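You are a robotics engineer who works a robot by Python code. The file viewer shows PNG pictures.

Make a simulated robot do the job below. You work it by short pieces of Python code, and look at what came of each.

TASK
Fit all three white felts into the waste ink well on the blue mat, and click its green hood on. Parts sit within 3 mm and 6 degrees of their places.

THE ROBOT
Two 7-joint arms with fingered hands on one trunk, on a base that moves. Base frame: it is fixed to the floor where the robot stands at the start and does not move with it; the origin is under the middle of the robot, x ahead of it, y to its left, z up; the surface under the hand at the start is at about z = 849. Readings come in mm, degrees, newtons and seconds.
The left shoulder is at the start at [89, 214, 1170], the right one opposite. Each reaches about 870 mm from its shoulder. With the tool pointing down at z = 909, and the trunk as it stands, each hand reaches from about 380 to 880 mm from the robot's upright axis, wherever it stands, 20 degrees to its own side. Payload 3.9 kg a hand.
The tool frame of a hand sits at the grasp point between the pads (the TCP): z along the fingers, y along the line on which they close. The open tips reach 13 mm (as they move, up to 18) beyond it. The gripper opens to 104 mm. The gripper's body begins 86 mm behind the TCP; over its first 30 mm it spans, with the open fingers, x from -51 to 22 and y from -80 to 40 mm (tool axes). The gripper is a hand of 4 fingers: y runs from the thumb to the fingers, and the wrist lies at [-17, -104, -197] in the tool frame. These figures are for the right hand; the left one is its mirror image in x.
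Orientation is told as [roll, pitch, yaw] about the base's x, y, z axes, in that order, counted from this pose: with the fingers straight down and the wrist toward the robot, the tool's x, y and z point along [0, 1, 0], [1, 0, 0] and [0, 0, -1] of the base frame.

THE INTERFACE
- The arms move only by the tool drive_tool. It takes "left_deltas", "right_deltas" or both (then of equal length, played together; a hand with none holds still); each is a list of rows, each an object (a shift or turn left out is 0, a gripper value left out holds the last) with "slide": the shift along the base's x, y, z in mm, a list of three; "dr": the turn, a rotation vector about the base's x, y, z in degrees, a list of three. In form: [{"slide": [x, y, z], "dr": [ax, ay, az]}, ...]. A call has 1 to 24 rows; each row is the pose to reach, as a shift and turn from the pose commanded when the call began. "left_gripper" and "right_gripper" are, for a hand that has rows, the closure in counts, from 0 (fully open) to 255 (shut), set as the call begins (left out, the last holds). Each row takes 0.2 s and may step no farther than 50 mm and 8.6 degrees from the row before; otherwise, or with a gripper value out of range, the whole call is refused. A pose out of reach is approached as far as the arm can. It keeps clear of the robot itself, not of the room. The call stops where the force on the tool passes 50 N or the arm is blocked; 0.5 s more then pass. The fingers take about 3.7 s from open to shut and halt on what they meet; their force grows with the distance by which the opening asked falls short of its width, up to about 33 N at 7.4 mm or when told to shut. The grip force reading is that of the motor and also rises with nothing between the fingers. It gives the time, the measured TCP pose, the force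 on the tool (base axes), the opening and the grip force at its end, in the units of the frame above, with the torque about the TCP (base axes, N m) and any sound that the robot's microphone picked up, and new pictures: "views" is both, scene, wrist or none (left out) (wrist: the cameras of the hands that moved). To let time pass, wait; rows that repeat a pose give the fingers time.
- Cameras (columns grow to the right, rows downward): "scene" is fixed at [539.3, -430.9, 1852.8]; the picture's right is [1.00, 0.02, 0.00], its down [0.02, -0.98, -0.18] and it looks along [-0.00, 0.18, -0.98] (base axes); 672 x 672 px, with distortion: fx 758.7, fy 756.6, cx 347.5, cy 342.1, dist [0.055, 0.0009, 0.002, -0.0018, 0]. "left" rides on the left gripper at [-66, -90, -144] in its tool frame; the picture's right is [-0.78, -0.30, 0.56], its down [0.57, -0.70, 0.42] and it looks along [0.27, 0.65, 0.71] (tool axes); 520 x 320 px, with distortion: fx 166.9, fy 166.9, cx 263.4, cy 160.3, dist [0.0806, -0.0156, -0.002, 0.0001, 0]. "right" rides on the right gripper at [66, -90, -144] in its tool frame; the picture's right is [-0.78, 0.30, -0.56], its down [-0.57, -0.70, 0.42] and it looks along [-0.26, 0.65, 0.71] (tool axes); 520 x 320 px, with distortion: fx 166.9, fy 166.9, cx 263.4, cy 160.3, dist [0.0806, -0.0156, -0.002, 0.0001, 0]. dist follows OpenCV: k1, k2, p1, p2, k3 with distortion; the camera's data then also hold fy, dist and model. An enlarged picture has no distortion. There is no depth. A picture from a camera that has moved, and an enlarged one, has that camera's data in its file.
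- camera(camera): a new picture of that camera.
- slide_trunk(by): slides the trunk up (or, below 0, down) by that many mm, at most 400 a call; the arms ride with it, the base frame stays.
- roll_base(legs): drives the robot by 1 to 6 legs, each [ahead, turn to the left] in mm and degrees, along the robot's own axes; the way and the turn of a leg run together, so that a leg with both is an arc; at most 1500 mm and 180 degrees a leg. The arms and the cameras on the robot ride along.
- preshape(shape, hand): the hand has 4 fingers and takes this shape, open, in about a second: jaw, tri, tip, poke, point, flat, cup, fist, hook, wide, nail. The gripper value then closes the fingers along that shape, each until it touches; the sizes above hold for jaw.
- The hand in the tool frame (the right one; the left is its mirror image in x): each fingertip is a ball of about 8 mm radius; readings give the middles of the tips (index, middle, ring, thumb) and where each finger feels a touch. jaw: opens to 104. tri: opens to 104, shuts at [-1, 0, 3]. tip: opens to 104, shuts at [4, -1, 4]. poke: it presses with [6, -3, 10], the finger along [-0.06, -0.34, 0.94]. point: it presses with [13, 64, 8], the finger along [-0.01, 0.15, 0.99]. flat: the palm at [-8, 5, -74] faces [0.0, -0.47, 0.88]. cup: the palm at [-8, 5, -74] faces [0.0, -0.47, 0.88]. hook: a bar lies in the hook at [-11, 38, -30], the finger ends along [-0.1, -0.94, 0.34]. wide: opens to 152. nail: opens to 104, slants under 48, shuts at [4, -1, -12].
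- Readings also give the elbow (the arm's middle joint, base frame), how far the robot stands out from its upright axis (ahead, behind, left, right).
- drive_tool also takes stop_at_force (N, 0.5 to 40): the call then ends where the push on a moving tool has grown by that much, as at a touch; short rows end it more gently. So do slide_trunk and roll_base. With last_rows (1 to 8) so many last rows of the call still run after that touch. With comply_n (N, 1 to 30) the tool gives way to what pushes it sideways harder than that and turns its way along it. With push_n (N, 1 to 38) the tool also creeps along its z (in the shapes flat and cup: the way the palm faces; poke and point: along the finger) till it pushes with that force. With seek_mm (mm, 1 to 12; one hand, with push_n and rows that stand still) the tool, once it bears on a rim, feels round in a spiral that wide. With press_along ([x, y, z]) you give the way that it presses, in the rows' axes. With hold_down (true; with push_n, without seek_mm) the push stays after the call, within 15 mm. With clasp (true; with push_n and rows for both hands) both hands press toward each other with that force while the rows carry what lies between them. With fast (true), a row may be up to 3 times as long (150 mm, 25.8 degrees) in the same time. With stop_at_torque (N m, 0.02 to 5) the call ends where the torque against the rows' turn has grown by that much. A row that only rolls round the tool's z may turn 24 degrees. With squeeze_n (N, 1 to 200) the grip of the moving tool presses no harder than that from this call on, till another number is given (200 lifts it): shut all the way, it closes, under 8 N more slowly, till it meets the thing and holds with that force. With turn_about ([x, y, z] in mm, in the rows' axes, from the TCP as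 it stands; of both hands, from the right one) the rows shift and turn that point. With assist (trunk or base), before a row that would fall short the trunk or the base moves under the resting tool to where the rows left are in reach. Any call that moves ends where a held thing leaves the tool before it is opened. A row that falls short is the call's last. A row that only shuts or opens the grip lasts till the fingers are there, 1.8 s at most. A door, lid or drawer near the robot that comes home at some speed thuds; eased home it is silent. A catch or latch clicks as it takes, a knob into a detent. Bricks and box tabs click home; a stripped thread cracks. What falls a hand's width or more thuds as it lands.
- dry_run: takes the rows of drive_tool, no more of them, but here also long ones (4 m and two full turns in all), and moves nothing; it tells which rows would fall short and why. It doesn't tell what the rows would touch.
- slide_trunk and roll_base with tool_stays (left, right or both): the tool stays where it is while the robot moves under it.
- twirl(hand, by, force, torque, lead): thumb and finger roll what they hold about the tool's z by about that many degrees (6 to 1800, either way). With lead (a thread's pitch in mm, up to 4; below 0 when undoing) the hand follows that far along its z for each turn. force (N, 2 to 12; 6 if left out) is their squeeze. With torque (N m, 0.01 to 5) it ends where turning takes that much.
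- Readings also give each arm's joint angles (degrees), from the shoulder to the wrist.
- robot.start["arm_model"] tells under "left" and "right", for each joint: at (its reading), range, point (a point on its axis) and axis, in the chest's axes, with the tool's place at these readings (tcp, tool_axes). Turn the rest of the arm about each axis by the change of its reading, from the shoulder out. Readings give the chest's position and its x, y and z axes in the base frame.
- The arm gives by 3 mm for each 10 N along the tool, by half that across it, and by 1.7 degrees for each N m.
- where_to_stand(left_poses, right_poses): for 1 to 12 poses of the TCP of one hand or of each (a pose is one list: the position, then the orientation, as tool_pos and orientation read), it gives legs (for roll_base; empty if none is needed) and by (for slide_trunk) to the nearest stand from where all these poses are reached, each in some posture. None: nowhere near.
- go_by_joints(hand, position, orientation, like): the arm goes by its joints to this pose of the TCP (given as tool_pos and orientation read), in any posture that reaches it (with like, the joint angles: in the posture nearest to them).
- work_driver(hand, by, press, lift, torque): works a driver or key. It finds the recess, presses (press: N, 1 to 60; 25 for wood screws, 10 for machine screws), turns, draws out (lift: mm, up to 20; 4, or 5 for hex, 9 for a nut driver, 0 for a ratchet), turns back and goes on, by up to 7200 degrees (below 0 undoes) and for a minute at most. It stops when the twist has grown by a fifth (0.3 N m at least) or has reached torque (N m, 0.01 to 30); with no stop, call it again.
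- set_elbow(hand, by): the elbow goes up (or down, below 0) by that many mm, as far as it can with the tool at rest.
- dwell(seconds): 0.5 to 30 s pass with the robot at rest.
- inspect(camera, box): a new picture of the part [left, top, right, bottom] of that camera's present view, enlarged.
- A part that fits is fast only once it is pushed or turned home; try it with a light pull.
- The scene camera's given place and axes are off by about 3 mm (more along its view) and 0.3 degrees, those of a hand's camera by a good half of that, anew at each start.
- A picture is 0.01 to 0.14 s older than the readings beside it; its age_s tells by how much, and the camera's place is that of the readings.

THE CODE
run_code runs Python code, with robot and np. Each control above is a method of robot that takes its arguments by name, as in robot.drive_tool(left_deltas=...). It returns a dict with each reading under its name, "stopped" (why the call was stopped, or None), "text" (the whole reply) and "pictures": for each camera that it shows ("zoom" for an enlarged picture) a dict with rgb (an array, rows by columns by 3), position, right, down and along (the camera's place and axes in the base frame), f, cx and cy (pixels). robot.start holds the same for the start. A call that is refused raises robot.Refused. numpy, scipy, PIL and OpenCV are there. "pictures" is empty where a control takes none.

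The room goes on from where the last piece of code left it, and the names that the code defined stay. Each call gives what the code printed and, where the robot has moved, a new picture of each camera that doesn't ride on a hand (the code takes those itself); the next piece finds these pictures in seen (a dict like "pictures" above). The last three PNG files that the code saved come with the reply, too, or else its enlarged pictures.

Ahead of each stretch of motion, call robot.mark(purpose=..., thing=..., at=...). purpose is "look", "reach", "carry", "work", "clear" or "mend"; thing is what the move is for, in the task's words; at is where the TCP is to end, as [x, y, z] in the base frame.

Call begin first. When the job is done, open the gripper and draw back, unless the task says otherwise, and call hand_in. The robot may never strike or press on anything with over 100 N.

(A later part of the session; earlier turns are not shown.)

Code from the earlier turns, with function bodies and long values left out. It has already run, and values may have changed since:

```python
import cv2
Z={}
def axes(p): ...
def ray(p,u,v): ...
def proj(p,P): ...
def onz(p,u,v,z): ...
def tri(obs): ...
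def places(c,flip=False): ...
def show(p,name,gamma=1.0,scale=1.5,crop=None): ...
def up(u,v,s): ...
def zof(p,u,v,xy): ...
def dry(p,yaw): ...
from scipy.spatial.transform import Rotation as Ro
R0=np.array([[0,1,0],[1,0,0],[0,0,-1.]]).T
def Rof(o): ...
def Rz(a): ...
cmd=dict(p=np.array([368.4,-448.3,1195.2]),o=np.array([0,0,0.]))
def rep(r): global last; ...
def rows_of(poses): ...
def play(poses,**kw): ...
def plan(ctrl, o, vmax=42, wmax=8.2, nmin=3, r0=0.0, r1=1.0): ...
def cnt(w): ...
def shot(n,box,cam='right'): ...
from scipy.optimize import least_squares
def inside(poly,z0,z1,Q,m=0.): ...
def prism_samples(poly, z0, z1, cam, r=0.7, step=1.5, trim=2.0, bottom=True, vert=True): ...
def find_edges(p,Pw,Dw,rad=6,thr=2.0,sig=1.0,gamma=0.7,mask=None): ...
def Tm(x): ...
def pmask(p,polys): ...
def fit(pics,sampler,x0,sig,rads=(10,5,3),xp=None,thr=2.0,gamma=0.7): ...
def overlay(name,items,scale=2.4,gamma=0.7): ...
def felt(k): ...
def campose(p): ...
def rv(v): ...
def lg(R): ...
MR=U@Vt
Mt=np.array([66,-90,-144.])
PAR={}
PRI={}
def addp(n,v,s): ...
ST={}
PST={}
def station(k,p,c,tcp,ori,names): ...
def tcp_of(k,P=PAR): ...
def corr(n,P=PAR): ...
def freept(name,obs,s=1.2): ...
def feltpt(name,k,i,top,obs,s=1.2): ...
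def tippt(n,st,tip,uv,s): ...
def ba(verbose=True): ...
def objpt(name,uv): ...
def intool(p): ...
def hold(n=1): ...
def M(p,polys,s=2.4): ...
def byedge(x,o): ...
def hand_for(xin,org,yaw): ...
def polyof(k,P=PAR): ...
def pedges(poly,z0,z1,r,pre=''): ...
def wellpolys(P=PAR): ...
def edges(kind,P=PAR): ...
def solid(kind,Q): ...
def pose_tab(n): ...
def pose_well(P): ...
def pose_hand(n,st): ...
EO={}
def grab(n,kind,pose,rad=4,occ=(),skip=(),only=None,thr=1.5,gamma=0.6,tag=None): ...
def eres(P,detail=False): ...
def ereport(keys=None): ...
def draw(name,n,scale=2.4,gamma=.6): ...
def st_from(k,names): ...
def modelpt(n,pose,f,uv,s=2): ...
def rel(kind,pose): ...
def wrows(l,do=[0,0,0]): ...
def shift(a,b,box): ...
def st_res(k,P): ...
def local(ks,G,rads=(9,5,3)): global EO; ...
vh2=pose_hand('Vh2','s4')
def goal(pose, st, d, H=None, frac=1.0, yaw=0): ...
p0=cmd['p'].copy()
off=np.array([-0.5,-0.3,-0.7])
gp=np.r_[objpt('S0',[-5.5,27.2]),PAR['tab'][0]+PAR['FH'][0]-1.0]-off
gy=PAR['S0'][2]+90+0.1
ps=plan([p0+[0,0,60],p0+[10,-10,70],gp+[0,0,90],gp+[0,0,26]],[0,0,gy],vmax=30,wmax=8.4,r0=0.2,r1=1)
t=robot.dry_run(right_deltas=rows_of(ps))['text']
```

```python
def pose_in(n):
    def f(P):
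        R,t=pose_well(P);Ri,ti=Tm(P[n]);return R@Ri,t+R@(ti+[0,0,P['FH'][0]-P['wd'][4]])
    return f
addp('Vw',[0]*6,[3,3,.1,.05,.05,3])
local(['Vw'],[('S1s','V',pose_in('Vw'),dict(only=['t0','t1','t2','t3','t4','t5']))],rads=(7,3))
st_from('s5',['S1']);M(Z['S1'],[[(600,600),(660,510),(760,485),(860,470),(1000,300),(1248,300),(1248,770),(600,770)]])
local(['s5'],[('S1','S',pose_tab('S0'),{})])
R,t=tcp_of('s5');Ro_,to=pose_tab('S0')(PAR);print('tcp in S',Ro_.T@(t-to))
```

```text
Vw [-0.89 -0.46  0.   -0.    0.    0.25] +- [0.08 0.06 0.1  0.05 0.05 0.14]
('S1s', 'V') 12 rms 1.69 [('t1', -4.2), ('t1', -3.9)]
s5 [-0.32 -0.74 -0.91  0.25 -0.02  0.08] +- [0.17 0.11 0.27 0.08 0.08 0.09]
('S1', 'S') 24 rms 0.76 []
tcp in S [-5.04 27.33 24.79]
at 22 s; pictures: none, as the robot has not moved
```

```python
gp=cmd['p']+Ro_@[-0.35,0,-25.8]
robot.mark(purpose='reach',thing='white felt (S-shaped)',at=gp.tolist())
r=play(plan([gp],cmd['o'],vmax=10),right_gripper=cnt(45))
shot('S2',[180,160,300,234])
r=play(hold(2),right_gripper=255,squeeze_n=12)
shot('S3',[180,160,300,234])
show(Z['S2'],'a',.7,2.4);show(Z['S3'],'b',.7,2.4)
```

```text
t 22.7 stopped None cmd [ 593.29 -536.32  881.32] [0.  0.  5.9]
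   right_tool_pos: [593.0, -537.2, 879.8]
   right_orientation: [0.3, 0.0, 5.9]
   right_wrist_force: [0.3, 0.1, -0.2]
   right_torque: [-0.01, 0.02, 0.0]
   right_width: 45.1
   right_grip_force: 0.0
   right_shape: tri
   right_fingertips: [[10.8, 30.2, 3.9], [-10.5, 30.2, 3.6], [-30.3, -7.0, -53.5], [-0.4, -30.8, 3.2]]
   right_joint angles: [24.0, 86.8, -32.3, 86.8, 90.0, -43.5, -1.2]
   right_elbow: [148.0, -503.6, 1134.7]
   right joints allow a turn about the tool's z of: [150.0, -60.0]
   trunk travel left (down, up): [-599.0, 341.0]
   chest position: [-0.4, -0.6, 1145.4]
t 24.4 stopped None cmd [ 593.29 -536.32  881.32] [0.  0.  5.9]
   right_tool_pos: [593.0, -537.0, 879.8]
   right_orientation: [0.3, 0.0, 5.9]
   right_wrist_force: [0.4, -0.2, -0.3]
   right_mean force: [-0.21, 0.08, 0.22]
   right_torque: [-0.01, -0.02, 0.03]
   right_width: 31.1
   right_grip_force: 11.2
   right_shape: tri
   right_fingertips: [[8.5, 23.0, 2.8], [-10.1, 21.3, 3.5], [-30.1, -7.6, -59.3], [-0.5, -24.2, 2.7]]
   right_touch: [[8.9, 17.6, 2.5], [-11.6, 16.1, 4.2], -, [-0.2, -17.5, 3.6]]
   right_joint angles: [24.0, 86.9, -32.3, 86.8, 90.0, -43.5, -1.2]
   right_elbow: [148.0, -503.6, 1134.7]
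   right joints allow a turn about the tool's z of: [150.0, -60.0]
   trunk travel left (down, up): [-599.0, 341.0]
   chest position: [-0.4, -0.6, 1145.4]
at 24 s; pictures: scene, a.png, b.png
```

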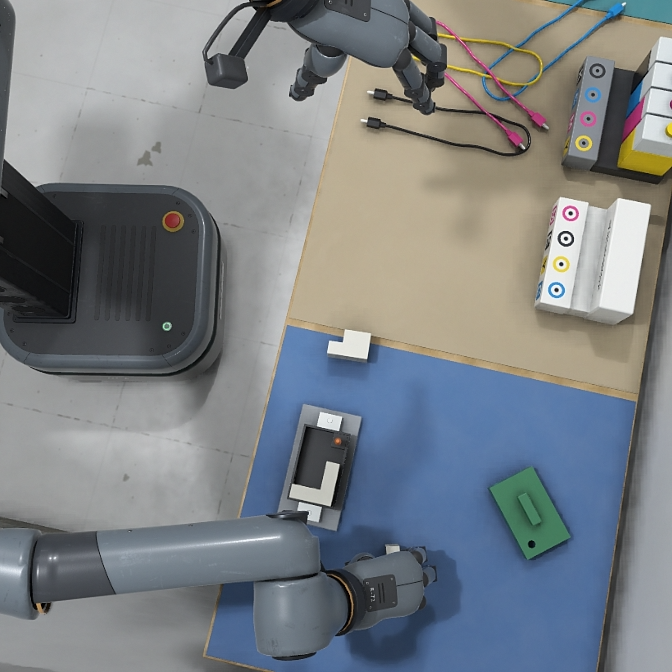

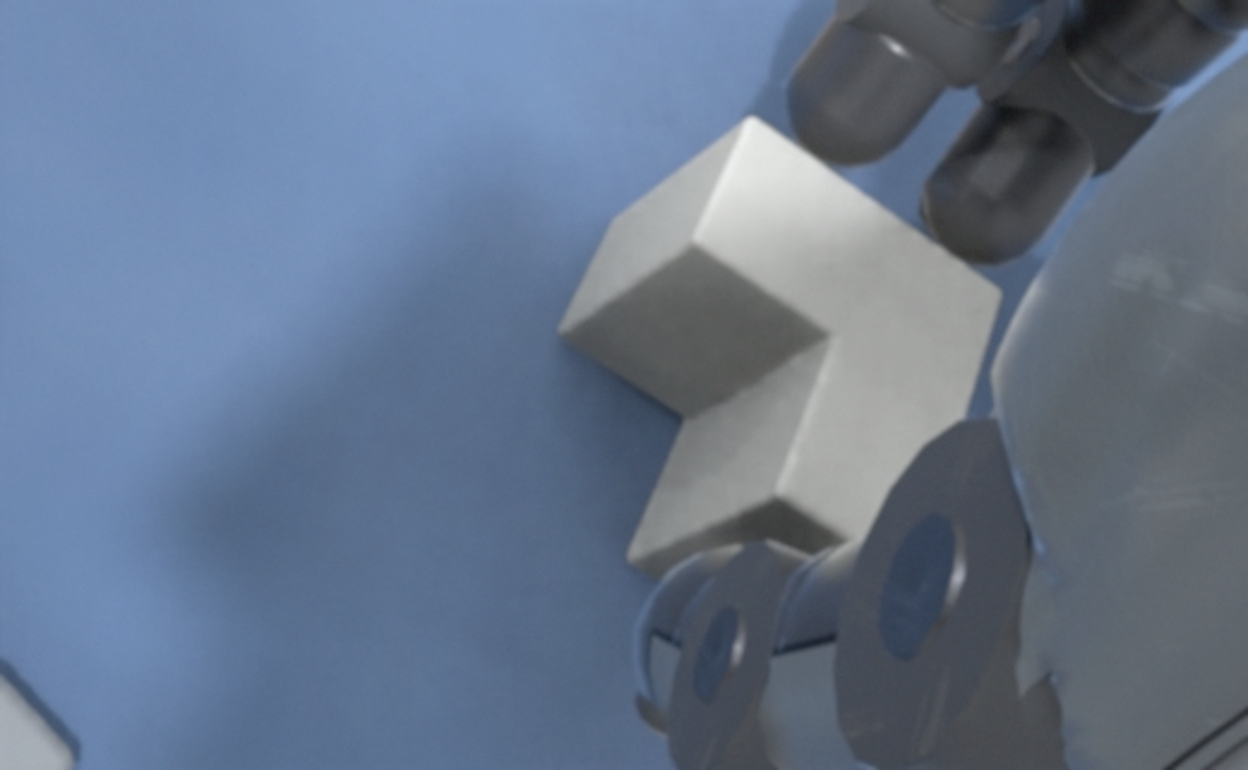

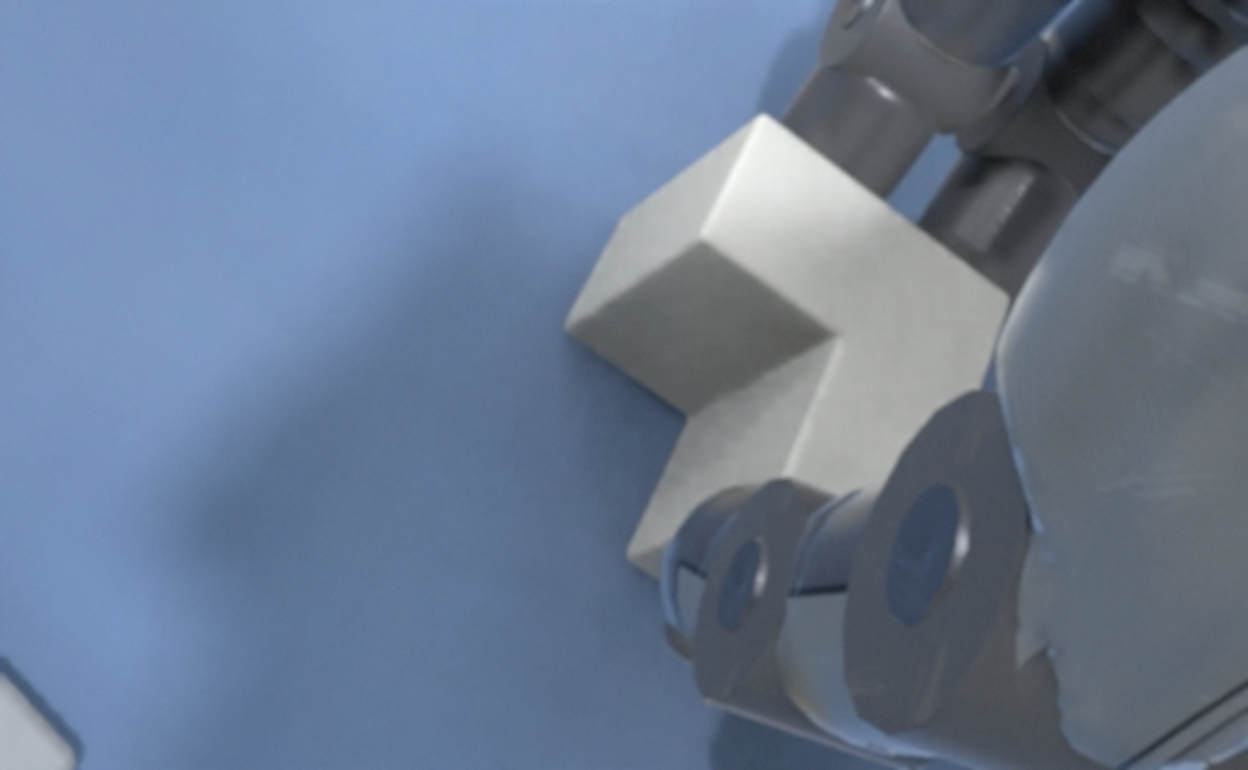

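```python
st_from('s6',['S2','S3'])
M(Z['S2'],[[(620,620),(670,545),(760,525),(840,525),(930,410),(985,400),(1248,300),(1248,770),(600,770)]])
M(Z['S3'],[[(645,560),(700,475),(780,465),(870,470),(940,380),(990,370),(1015,280),(1248,200),(1248,770),(640,770)]])
addp('Sh',[-27.3,-5,1,0,0,-91.5],[5]*6);sh=pose_hand('Sh','s6')
local(['s6','Sh'],[('S2','S',pose_tab('S0'),{}),('S3','S',sh,{})])
hp,ho=goal(sh,'s6',(-0.3,0,13.4+4.5));print(hp,ho)
p0=cmd['p'].copy()
ps=plan([p0+[0,0,80],(p0+hp)/2+[0,0,70],hp+[0,0,45],hp+[0,0,45],hp],ho,vmax=28,wmax=8,r0=0.08,r1=0.8)
def clear_post(ps,kind,n):
    Ri,ti=Tm(PAR[n]);pt=PAR['post_top'];po=polyof(kind).astype(np.float32)
    for p,o in ps:
        Rh=Rof(o)@R0.T;q=(Rh@Ri).T@(pt-(p+Rh@ti));print(p,o,'side gap %.1f'%(-cv2.pointPolygonTest(po,(float(q[0]),float(q[1])),True)-4.5),'over %.1f'%(-q[2]-31.3))
clear_post(ps,'S','Sh')
t=robot.dry_run(right_deltas=rows_of(ps))['text'];print(t)
```

```text
s6 [ 0.02 -0.9  -0.59  0.28  0.05  0.01] +- [0.18 0.09 0.26 0.08 0.08 0.09]
Sh [-27.66  -4.55   1.02  -0.04  -0.23 -91.95] +- [0.38 0.31 0.48 0.4  0.26 0.31]
('S2', 'S') 24 rms 0.82 []
('S3', 'S') 20 rms 0.83 []
[ 505.41 -390.38  928.43] [-0.05 -0.06 80.42]
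[ 593.27 -536.29  883.9 ] [0.  0.  5.9] side gap 137.0 over -54.6
[ 592.98 -535.81  891.59] [-0.   -0.    7.84] side gap 136.2 over -46.9
[ 591.63 -533.56  904.17] [-0.01 -0.01 14.94] side gap 132.9 over -34.4
[ 587.76 -527.13  920.48] [-0.01 -0.01 22.78] side gap 125.2 over -18.1
[ 580.06 -514.34  937.22] [-0.02 -0.02 30.62] side gap 109.6 over -1.3
[ 570.05 -497.72  949.78] [-0.02 -0.03 38.46] side gap 88.2 over 11.4
[ 559.   -479.37  958.5 ] [-0.03 -0.03 46.3 ] side gap 65.4 over 20.2
[ 547.44 -460.18  964.32] [-0.03 -0.04 54.14] side gap 42.8 over 26.1
[ 535.63 -440.56  967.7 ] [-0.04 -0.05 61.98] side gap 22.8 over 29.7
[ 523.7  -420.74  968.44] [-0.04 -0.05 69.82] side gap 10.6 over 30.5
[ 512.34 -401.88  964.32] [-0.05 -0.06 77.4 ] side gap -4.1 over 26.5
[ 506.32 -391.89  951.45] [-0.05 -0.06 80.42] side gap 3.0 over 13.7
[ 505.47 -390.47  938.72] [-0.05 -0.06 80.42] side gap 3.4 over 0.9
[ 505.41 -390.38  931.  ] [-0.05 -0.06 80.42] side gap 3.3 over -6.8
[ 505.41 -390.38  928.43] [-0.05 -0.06 80.42] side gap 3.3 over -9.4
every row is in reach
right fingertips at the last pose, as now bent (base frame): [[499.0, -367.0, 925.0], [519.0, -371.0, 924.0], [533.0, -403.0, 988.0], [501.0, -414.0, 925.0]]
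at 24 s; pictures: scene
```

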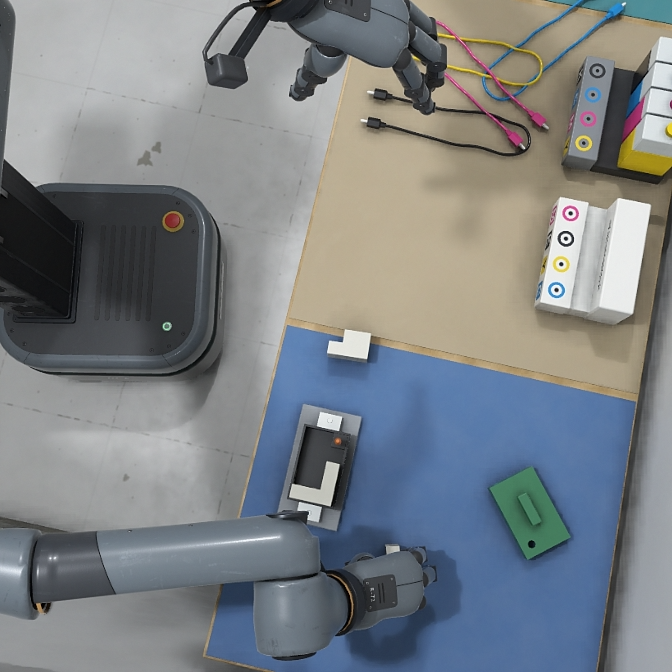

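```python
robot.mark(purpose='carry',thing='white felt (S-shaped)',at=(hp-[0,0,35.8]).tolist())
r=play(ps,views='wrist')
show(shot('S4',[195,165,305,245]),'a',.6,2.4);show(shot('S4w',[160,175,335,283]),'b',.55,2.4)
show(shot('S4s',[285,412,355,482],'scene'),'c',.6,1.5);PST['S4s']='scene'
shot('S4L',[456,148,520,212],'left');
```

```text
t 27.7 stopped None cmd [ 505.41 -390.38  928.43] [-0.05 -0.06 80.42]
   right_tool_pos: [505.4, -390.0, 927.9]
   right_orientation: [-0.1, 0.1, 80.2]
   right_wrist_force: [-0.5, -0.1, 0.3]
   right_torque: [0.03, -0.03, 0.02]
   right_width: 31.1
   right_grip_force: 12.0
   right_shape: tri
   right_fingertips: [[8.5, 23.0, 2.8], [-10.1, 21.3, 3.5], [-30.4, -5.2, -63.8], [-0.5, -24.2, 2.7]]
   right_touch: [[8.7, 17.1, 3.1], [-10.6, 16.2, 4.1], -, [-0.3, -17.8, 2.3]]
   right_joint angles: [23.6, 84.7, -18.3, 95.9, 120.8, -79.6, -67.7]
   right_elbow: [151.6, -502.5, 1134.1]
   right joints allow a turn about the tool's z of: [60.0, -120.0]
   trunk travel left (down, up): [-599.0, 341.0]
   chest position: [-0.4, -0.6, 1145.4]
at 28 s; pictures: scene, a.png, b.png, c.png
```

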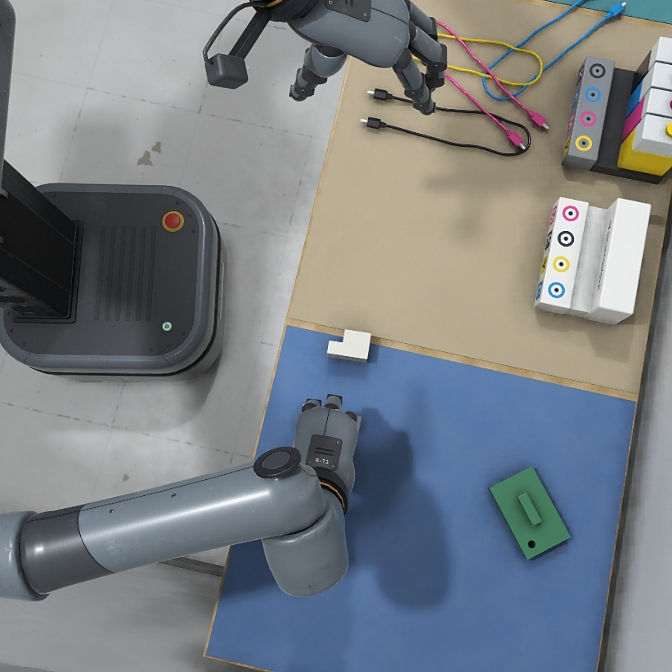

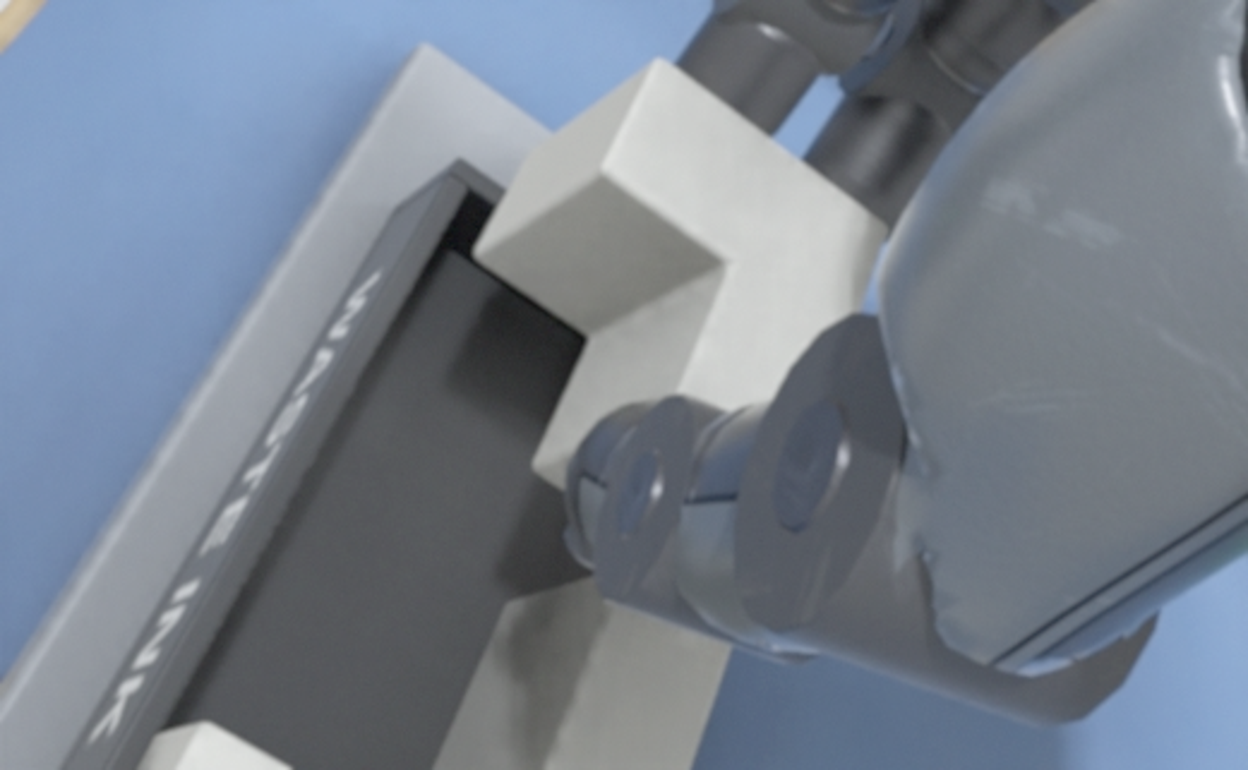

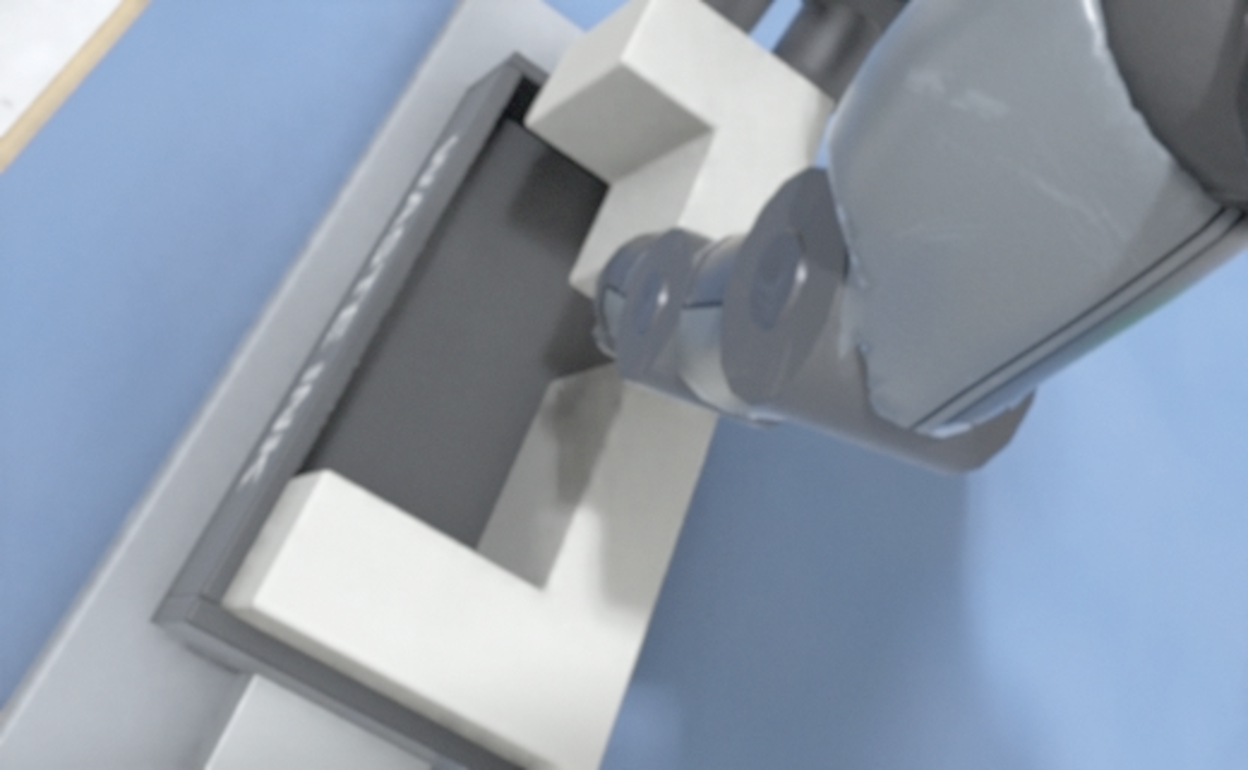

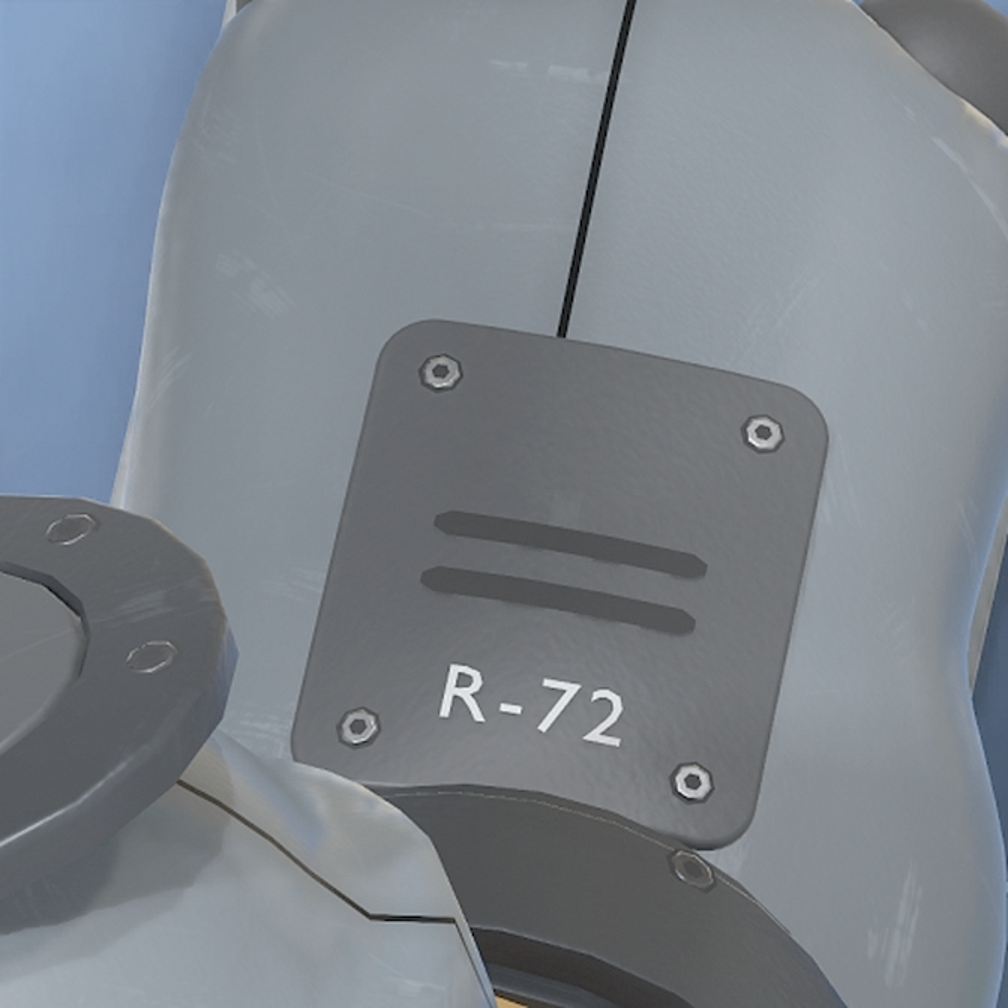

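```python
def xmask(src,dst):
    a,b=Z[src],Z[dst];s=b['f']/a['f'];A=np.array([[s,0,b['cx']-s*a['cx']],[0,s,b['cy']-s*a['cy']]])
    b['mask']=cv2.warpAffine(a['mask'].astype(np.uint8),A,b['rgb'].shape[1::-1])>0
st_from('s7',['S4','S4w'])
M(Z['S4'],[[(550,480),(590,395),(680,380),(760,388),(820,305),(870,300),(880,220),(1100,0),(1248,0),(1248,740),(1060,740),(720,665),(590,615),(550,550)]]);xmask('S4','S4w')
addp('Sh2',PAR['Sh'],[1,1,.5,2,2,3]);sh2=pose_hand('Sh2','s7');vw=pose_in('Vw')
PRI['Vw']=(np.zeros(6),np.array([3,3,1,.05,.05,3]))
G7=[('S4','S',sh2,{}),('S4','W',pose_well,dict(occ=[('S',sh2),('V',vw)],thr=.8,skip=['ot3'])),('S4w','W',pose_well,dict(occ=[('S',sh2),('V',vw)],thr=.8,skip=['ot3','ob0'])),('S4w','V',vw,dict(occ=[('S',sh2),('W',pose_well)])),('S1s','V',vw,dict(only=['t0','t1','t2','t3','t4','t5']))]
local(['s7','Sh2','Vw'],G7,rads=(7,4,3))
rel('S',sh2);draw('a','S4');draw('b','S4w');show(Z['S4L'],'c',.6,2.4)
```

```text
s7 [ 0.02 -0.53 -1.33 -0.15 -0.02 -0.06] +- [0.11 0.08 0.26 0.08 0.08 0.06]
Sh2 [-27.89  -4.43   1.17  -0.16   0.02 -92.04] +- [0.42 0.29 0.42 0.44 0.26 0.33]
Vw [-0.9  -0.45  0.35  0.    0.01  0.24] +- [0.07 0.05 0.26 0.05 0.05 0.11]
('S4', 'S') 18 rms 1.13 [('t4', -2.5)]
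('S4', 'W') 10 rms 2.31 [('ib1', 5.1), ('ib1', 4.9)]
('S4w', 'W') 12 rms 2.85 [('ob3', 5.4), ('ob3', 5.7), ('ib1', 4.4), ('ib1', 3.7)]
('S4w', 'V') 14 rms 0.69 []
('S1s', 'V') 12 rms 1.58 [('t1', -3.9), ('t1', -3.8)]
angles in well [-0.24 -0.07 -0.16]
[[ -8.53   9.47  -0.46   0.01  17.34]
 [ 26.53   9.47  -0.46  -0.09  17.39]
 [ 26.53  26.53  -0.41  -0.09  17.32]
 [  8.53  26.53  -0.41  -0.04  17.29]
 [  8.53  44.53  -0.36  -0.04  17.22]
 [-26.53  44.53  -0.36   0.06  17.17]
 [-26.53  27.46  -0.41   0.06  17.24]
 [ -8.53  27.46  -0.41   0.01  17.27]]
at 28 s; pictures: a.png, b.png, c.png
```

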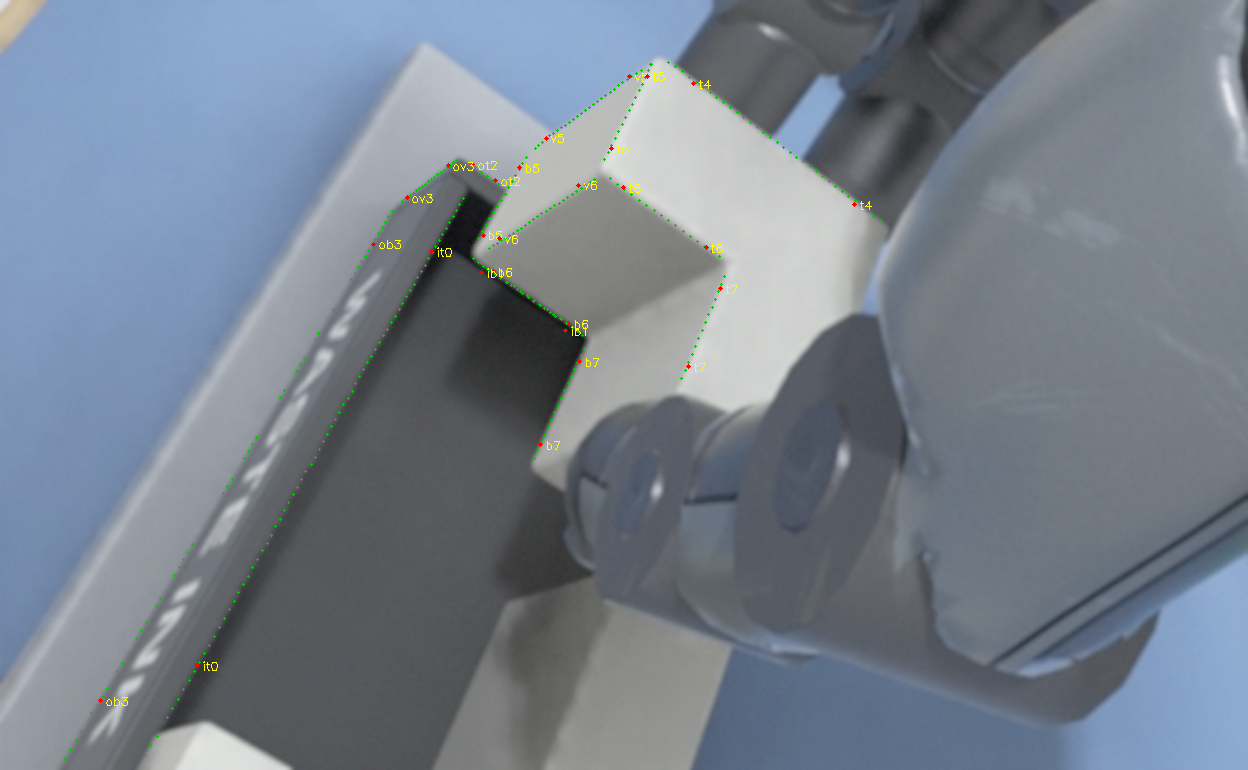

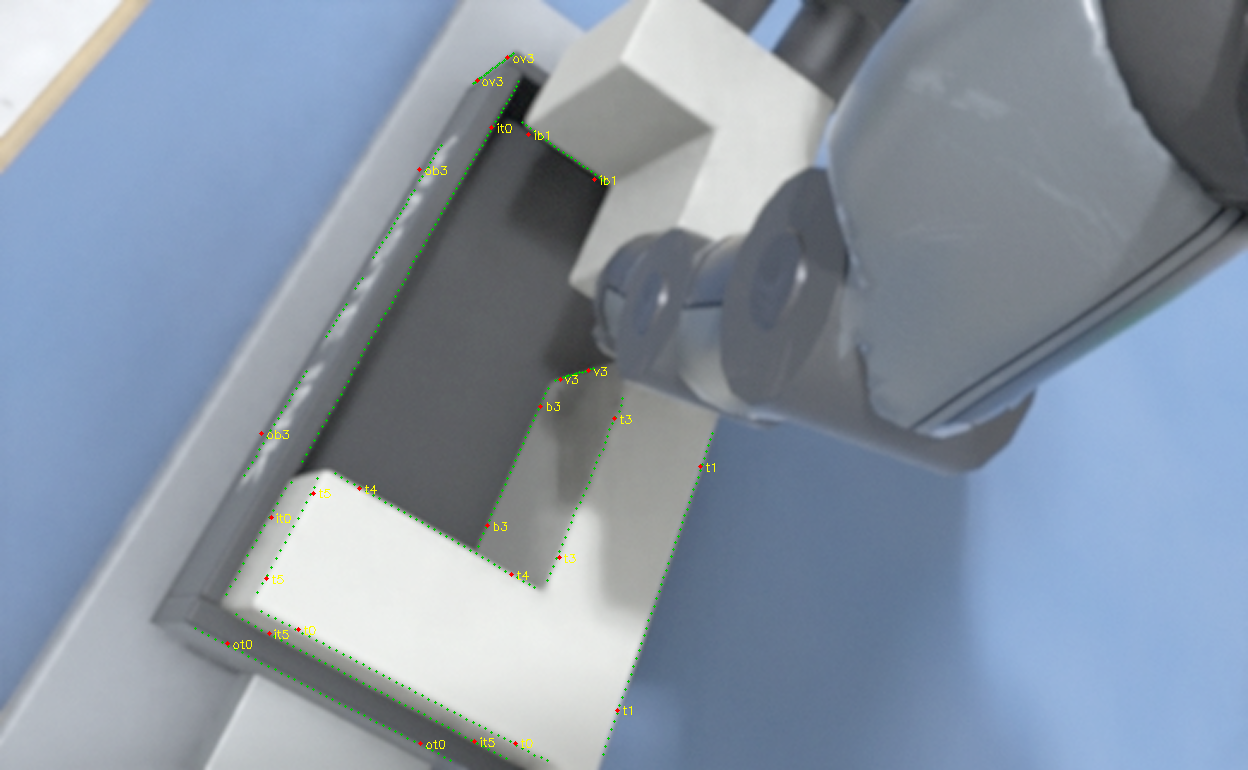

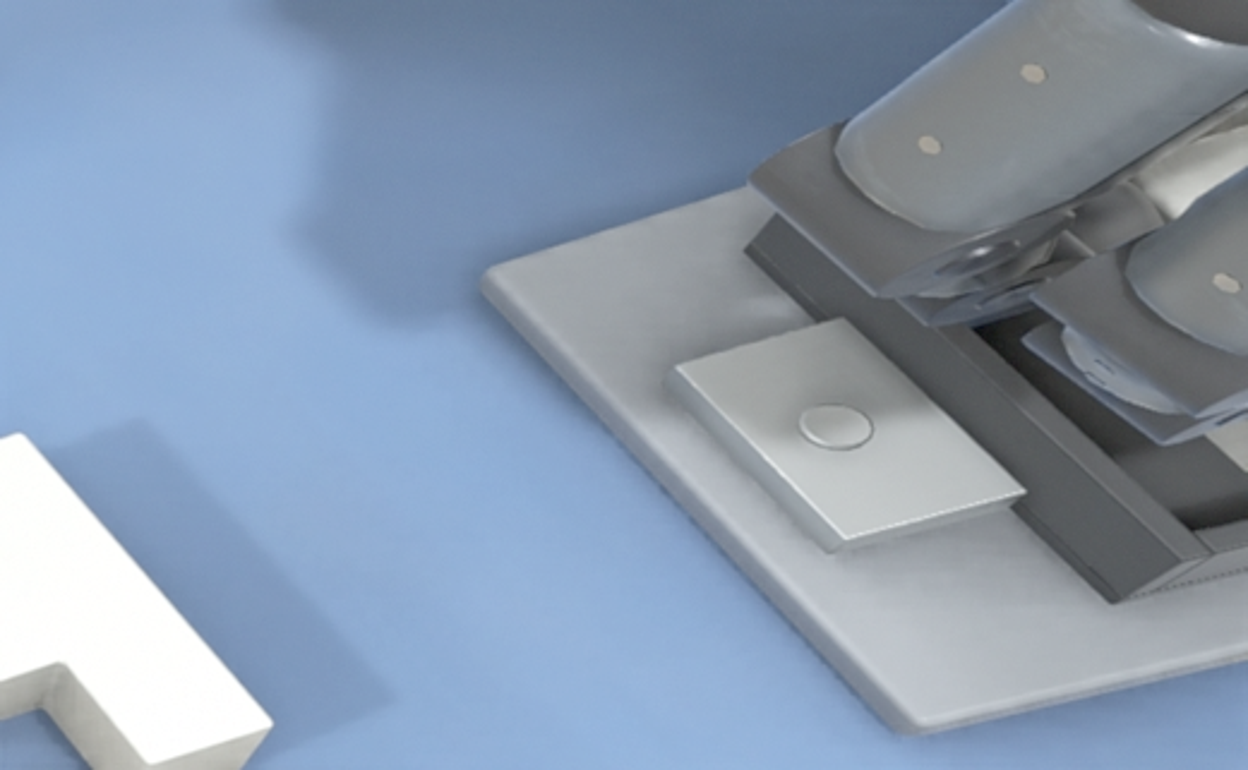

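```python
r=play([goal(sh2,'s7',d) for d in [(-.1,-.25,15.5),(-.05,-.25,12),(-.05,-.25,8),(-.05,-.25,4.5),(-.05,-.25,2.2)]],stop_at_force=3)
shot('S5',[195,165,305,245]);shot('S5w',[160,175,335,283])
st_from('s8',['S5','S5w']);xmask('S4','S5');xmask('S4','S5w')
addp('Sh3',PAR['Sh2'],[1,1,.4,2,2,3]);sh3=pose_hand('Sh3','s8')
G8=[('S5','S',sh3,{}),('S5','W',pose_well,dict(occ=[('S',sh3),('V',vw)],thr=.8,skip=['ot3','ib1','ob3'])),('S5w','W',pose_well,dict(occ=[('S',sh3),('V',vw)],thr=.8,skip=['ot3','ob0','ob3','ib1'])),('S5w','V',vw,dict(occ=[('S',sh3),('W',pose_well)]))]
local(['s8','Sh3'],G8,rads=(6,4,3));rel('S',sh3);draw('a','S5');draw('b','S5w')
```

```text
t 29.1 stopped None cmd [ 505.72 -390.83  913.36] [ 0.02 -0.31 80.58]
   right_tool_pos: [505.0, -391.0, 911.5]
   right_orientation: [0.0, -0.4, 80.3]
   right_wrist_force: [-0.3, -0.1, 0.1]
   right_torque: [0.02, 0.03, -0.01]
   right_width: 31.1
   right_grip_force: 11.4
   right_shape: tri
   right_fingertips: [[8.5, 23.0, 2.8], [-10.1, 21.3, 3.5], [-30.4, -5.2, -63.8], [-0.5, -24.2, 2.7]]
   right_touch: [[9.6, 16.2, 2.6], [-10.7, 15.5, 4.1], -, [-0.7, -18.4, 2.9]]
   right_joint angles: [23.5, 84.4, -20.2, 95.2, 121.1, -78.1, -69.3]
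   right_elbow: [152.4, -503.1, 1128.4]
   right joints allow a turn about the tool's z of: [60.0, -120.0]
   trunk travel left (down, up): [-599.0, 341.0]
   chest position: [-0.5, -0.6, 1145.0]
s8 [-0.45 -0.53 -1.17  0.11  0.01 -0.24] +- [0.1  0.07 0.26 0.09 0.08 0.07]
Sh3 [-27.93  -4.51   1.27  -0.03   0.01 -91.79] +- [0.39 0.27 0.36 0.44 0.26 0.33]
('S5', 'S') 18 rms 1.04 []
('S5', 'W') 4 rms 0.45 []
('S5w', 'W') 10 rms 0.70 []
('S5w', 'V') 12 rms 0.76 []
angles in well [0.38 0.07 0.06]
[[ -8.53   9.47  -0.56  -0.21   2.4 ]
 [ 26.53   9.47  -0.56  -0.17   2.36]
 [ 26.53  26.53  -0.58  -0.17   2.48]
 [  8.53  26.53  -0.58  -0.19   2.5 ]
 [  8.53  44.53  -0.6   -0.19   2.62]
 [-26.53  44.53  -0.6   -0.23   2.66]
 [-26.53  27.46  -0.58  -0.23   2.55]
 [ -8.53  27.46  -0.58  -0.21   2.52]]
at 29 s; pictures: scene, a.png, b.png
```

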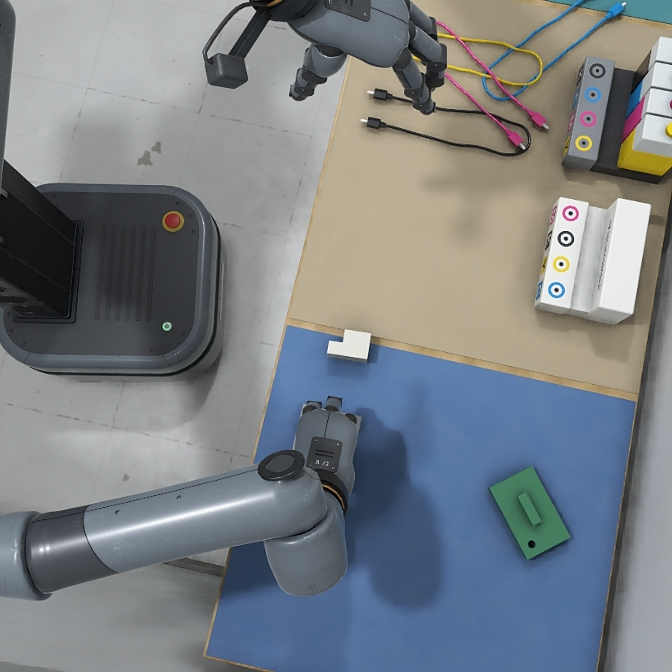

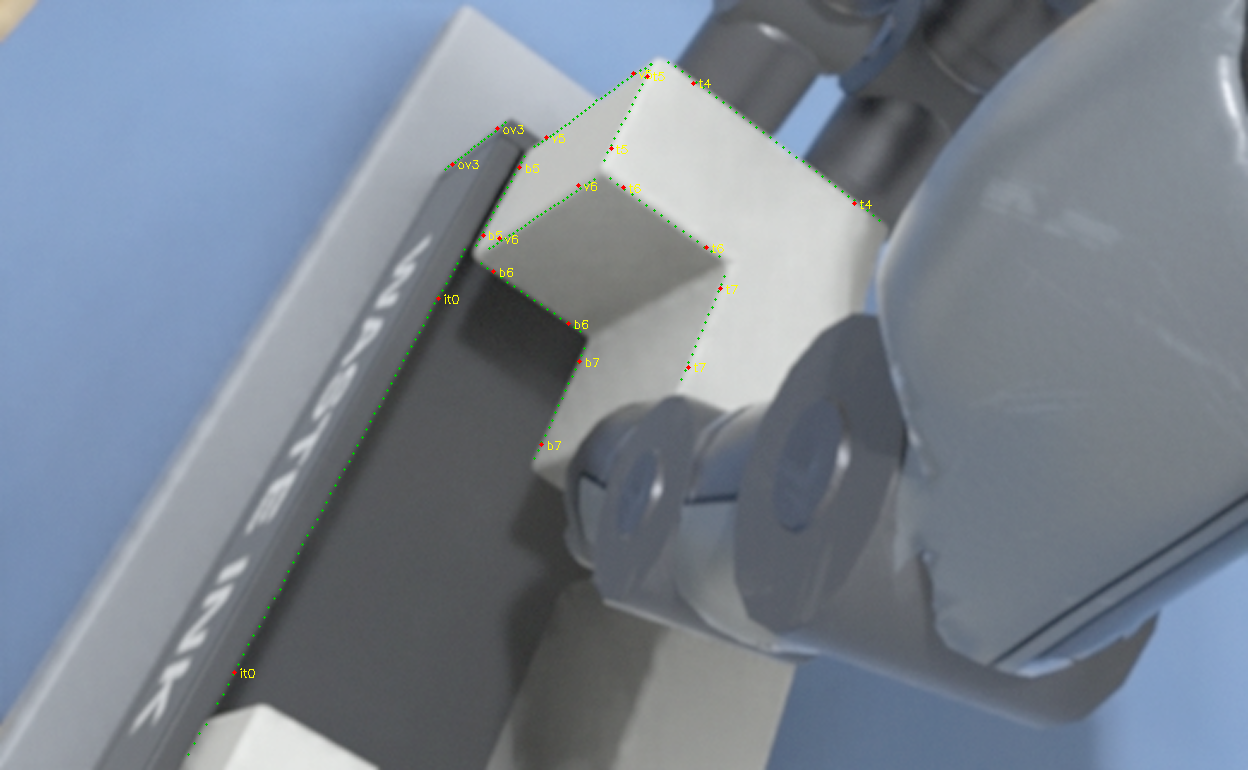

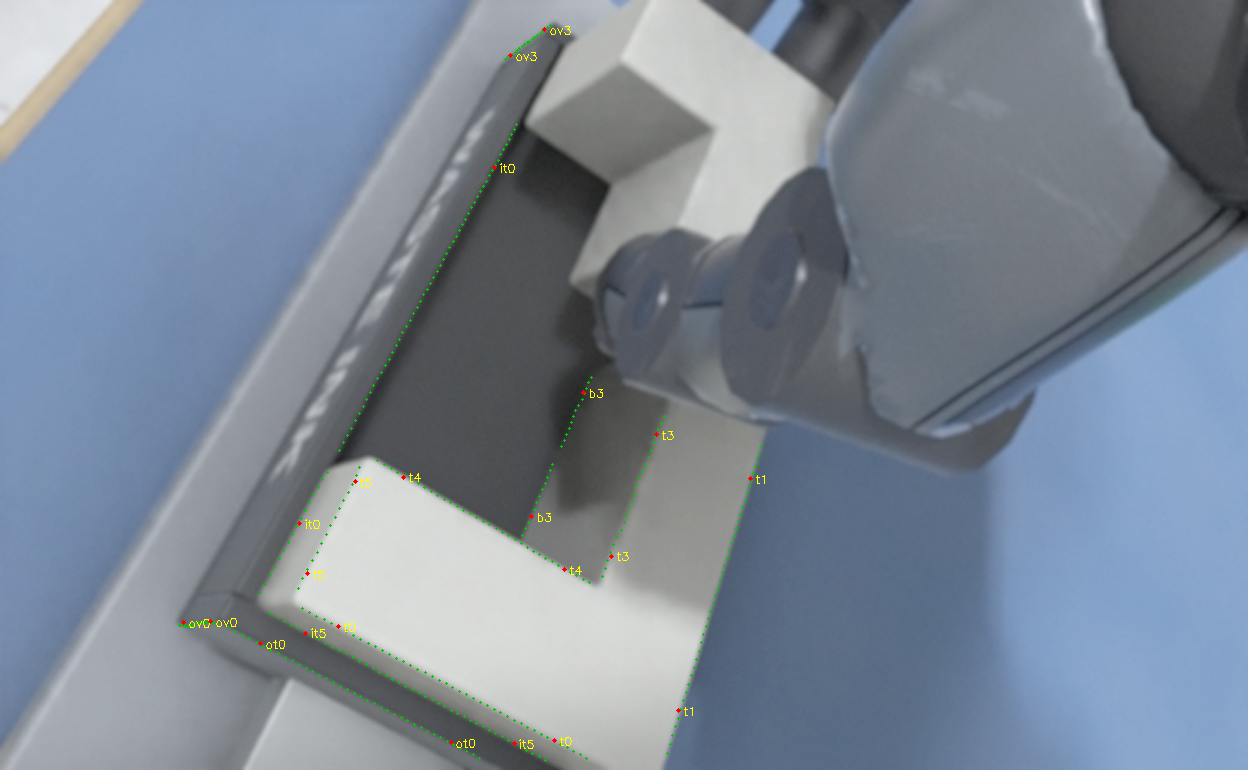

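```python
ps=[goal(sh3,'s8',d) for d in [(0,-.2,1.6),(0.05,-.2,0.3),(0.05,-.2,-1.5),(0.05,-.1,-4.5),(0.1,0,-7.5),(.2,0.2,-10.5),(.3,.4,-13),(.35,.45,-15),(.35,.45,-16.5),(.35,.45,-17.4)]]
r=play(ps,stop_at_force=3)
show(shot('S6',[195,165,305,245]),'a',.6,2.4);shot('S6w',[160,175,335,283]);print(ps[-1])
show(shot('P1s',[315,312,385,382],'scene'),'b',1,1);PST['P1s']='scene'
```

```text
t 31.4 stopped None cmd [ 506.78 -390.17  893.44] [-0.04  0.08 80.52]
   right_tool_pos: [505.8, -390.8, 892.7]
   right_orientation: [-0.1, 0.1, 80.4]
   right_wrist_force: [-0.6, 0.2, -0.7]
   right_torque: [-0.01, -0.03, -0.02]
   right_width: 30.7
   right_grip_force: 11.4
   right_shape: tri
   right_fingertips: [[9.0, 22.3, 3.1], [-10.1, 21.3, 3.5], [-30.4, -5.2, -63.8], [-0.5, -24.2, 2.7]]
   right_touch: [[8.5, 16.6, 3.1], [-10.8, 16.4, 4.2], -, [0.6, -17.9, 3.6]]
   right_joint angles: [23.0, 82.8, -21.4, 95.0, 118.9, -76.8, -69.8]
   right_elbow: [154.7, -498.7, 1118.6]
   right joints allow a turn about the tool's z of: [50.0, -130.0]
   trunk travel left (down, up): [-599.0, 341.0]
   chest position: [-0.5, -0.6, 1145.0]
(array([ 506.78, -390.17,  893.44]), array([-0.04,  0.08, 80.52]))
at 31 s; pictures: scene, a.png, b.png
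```

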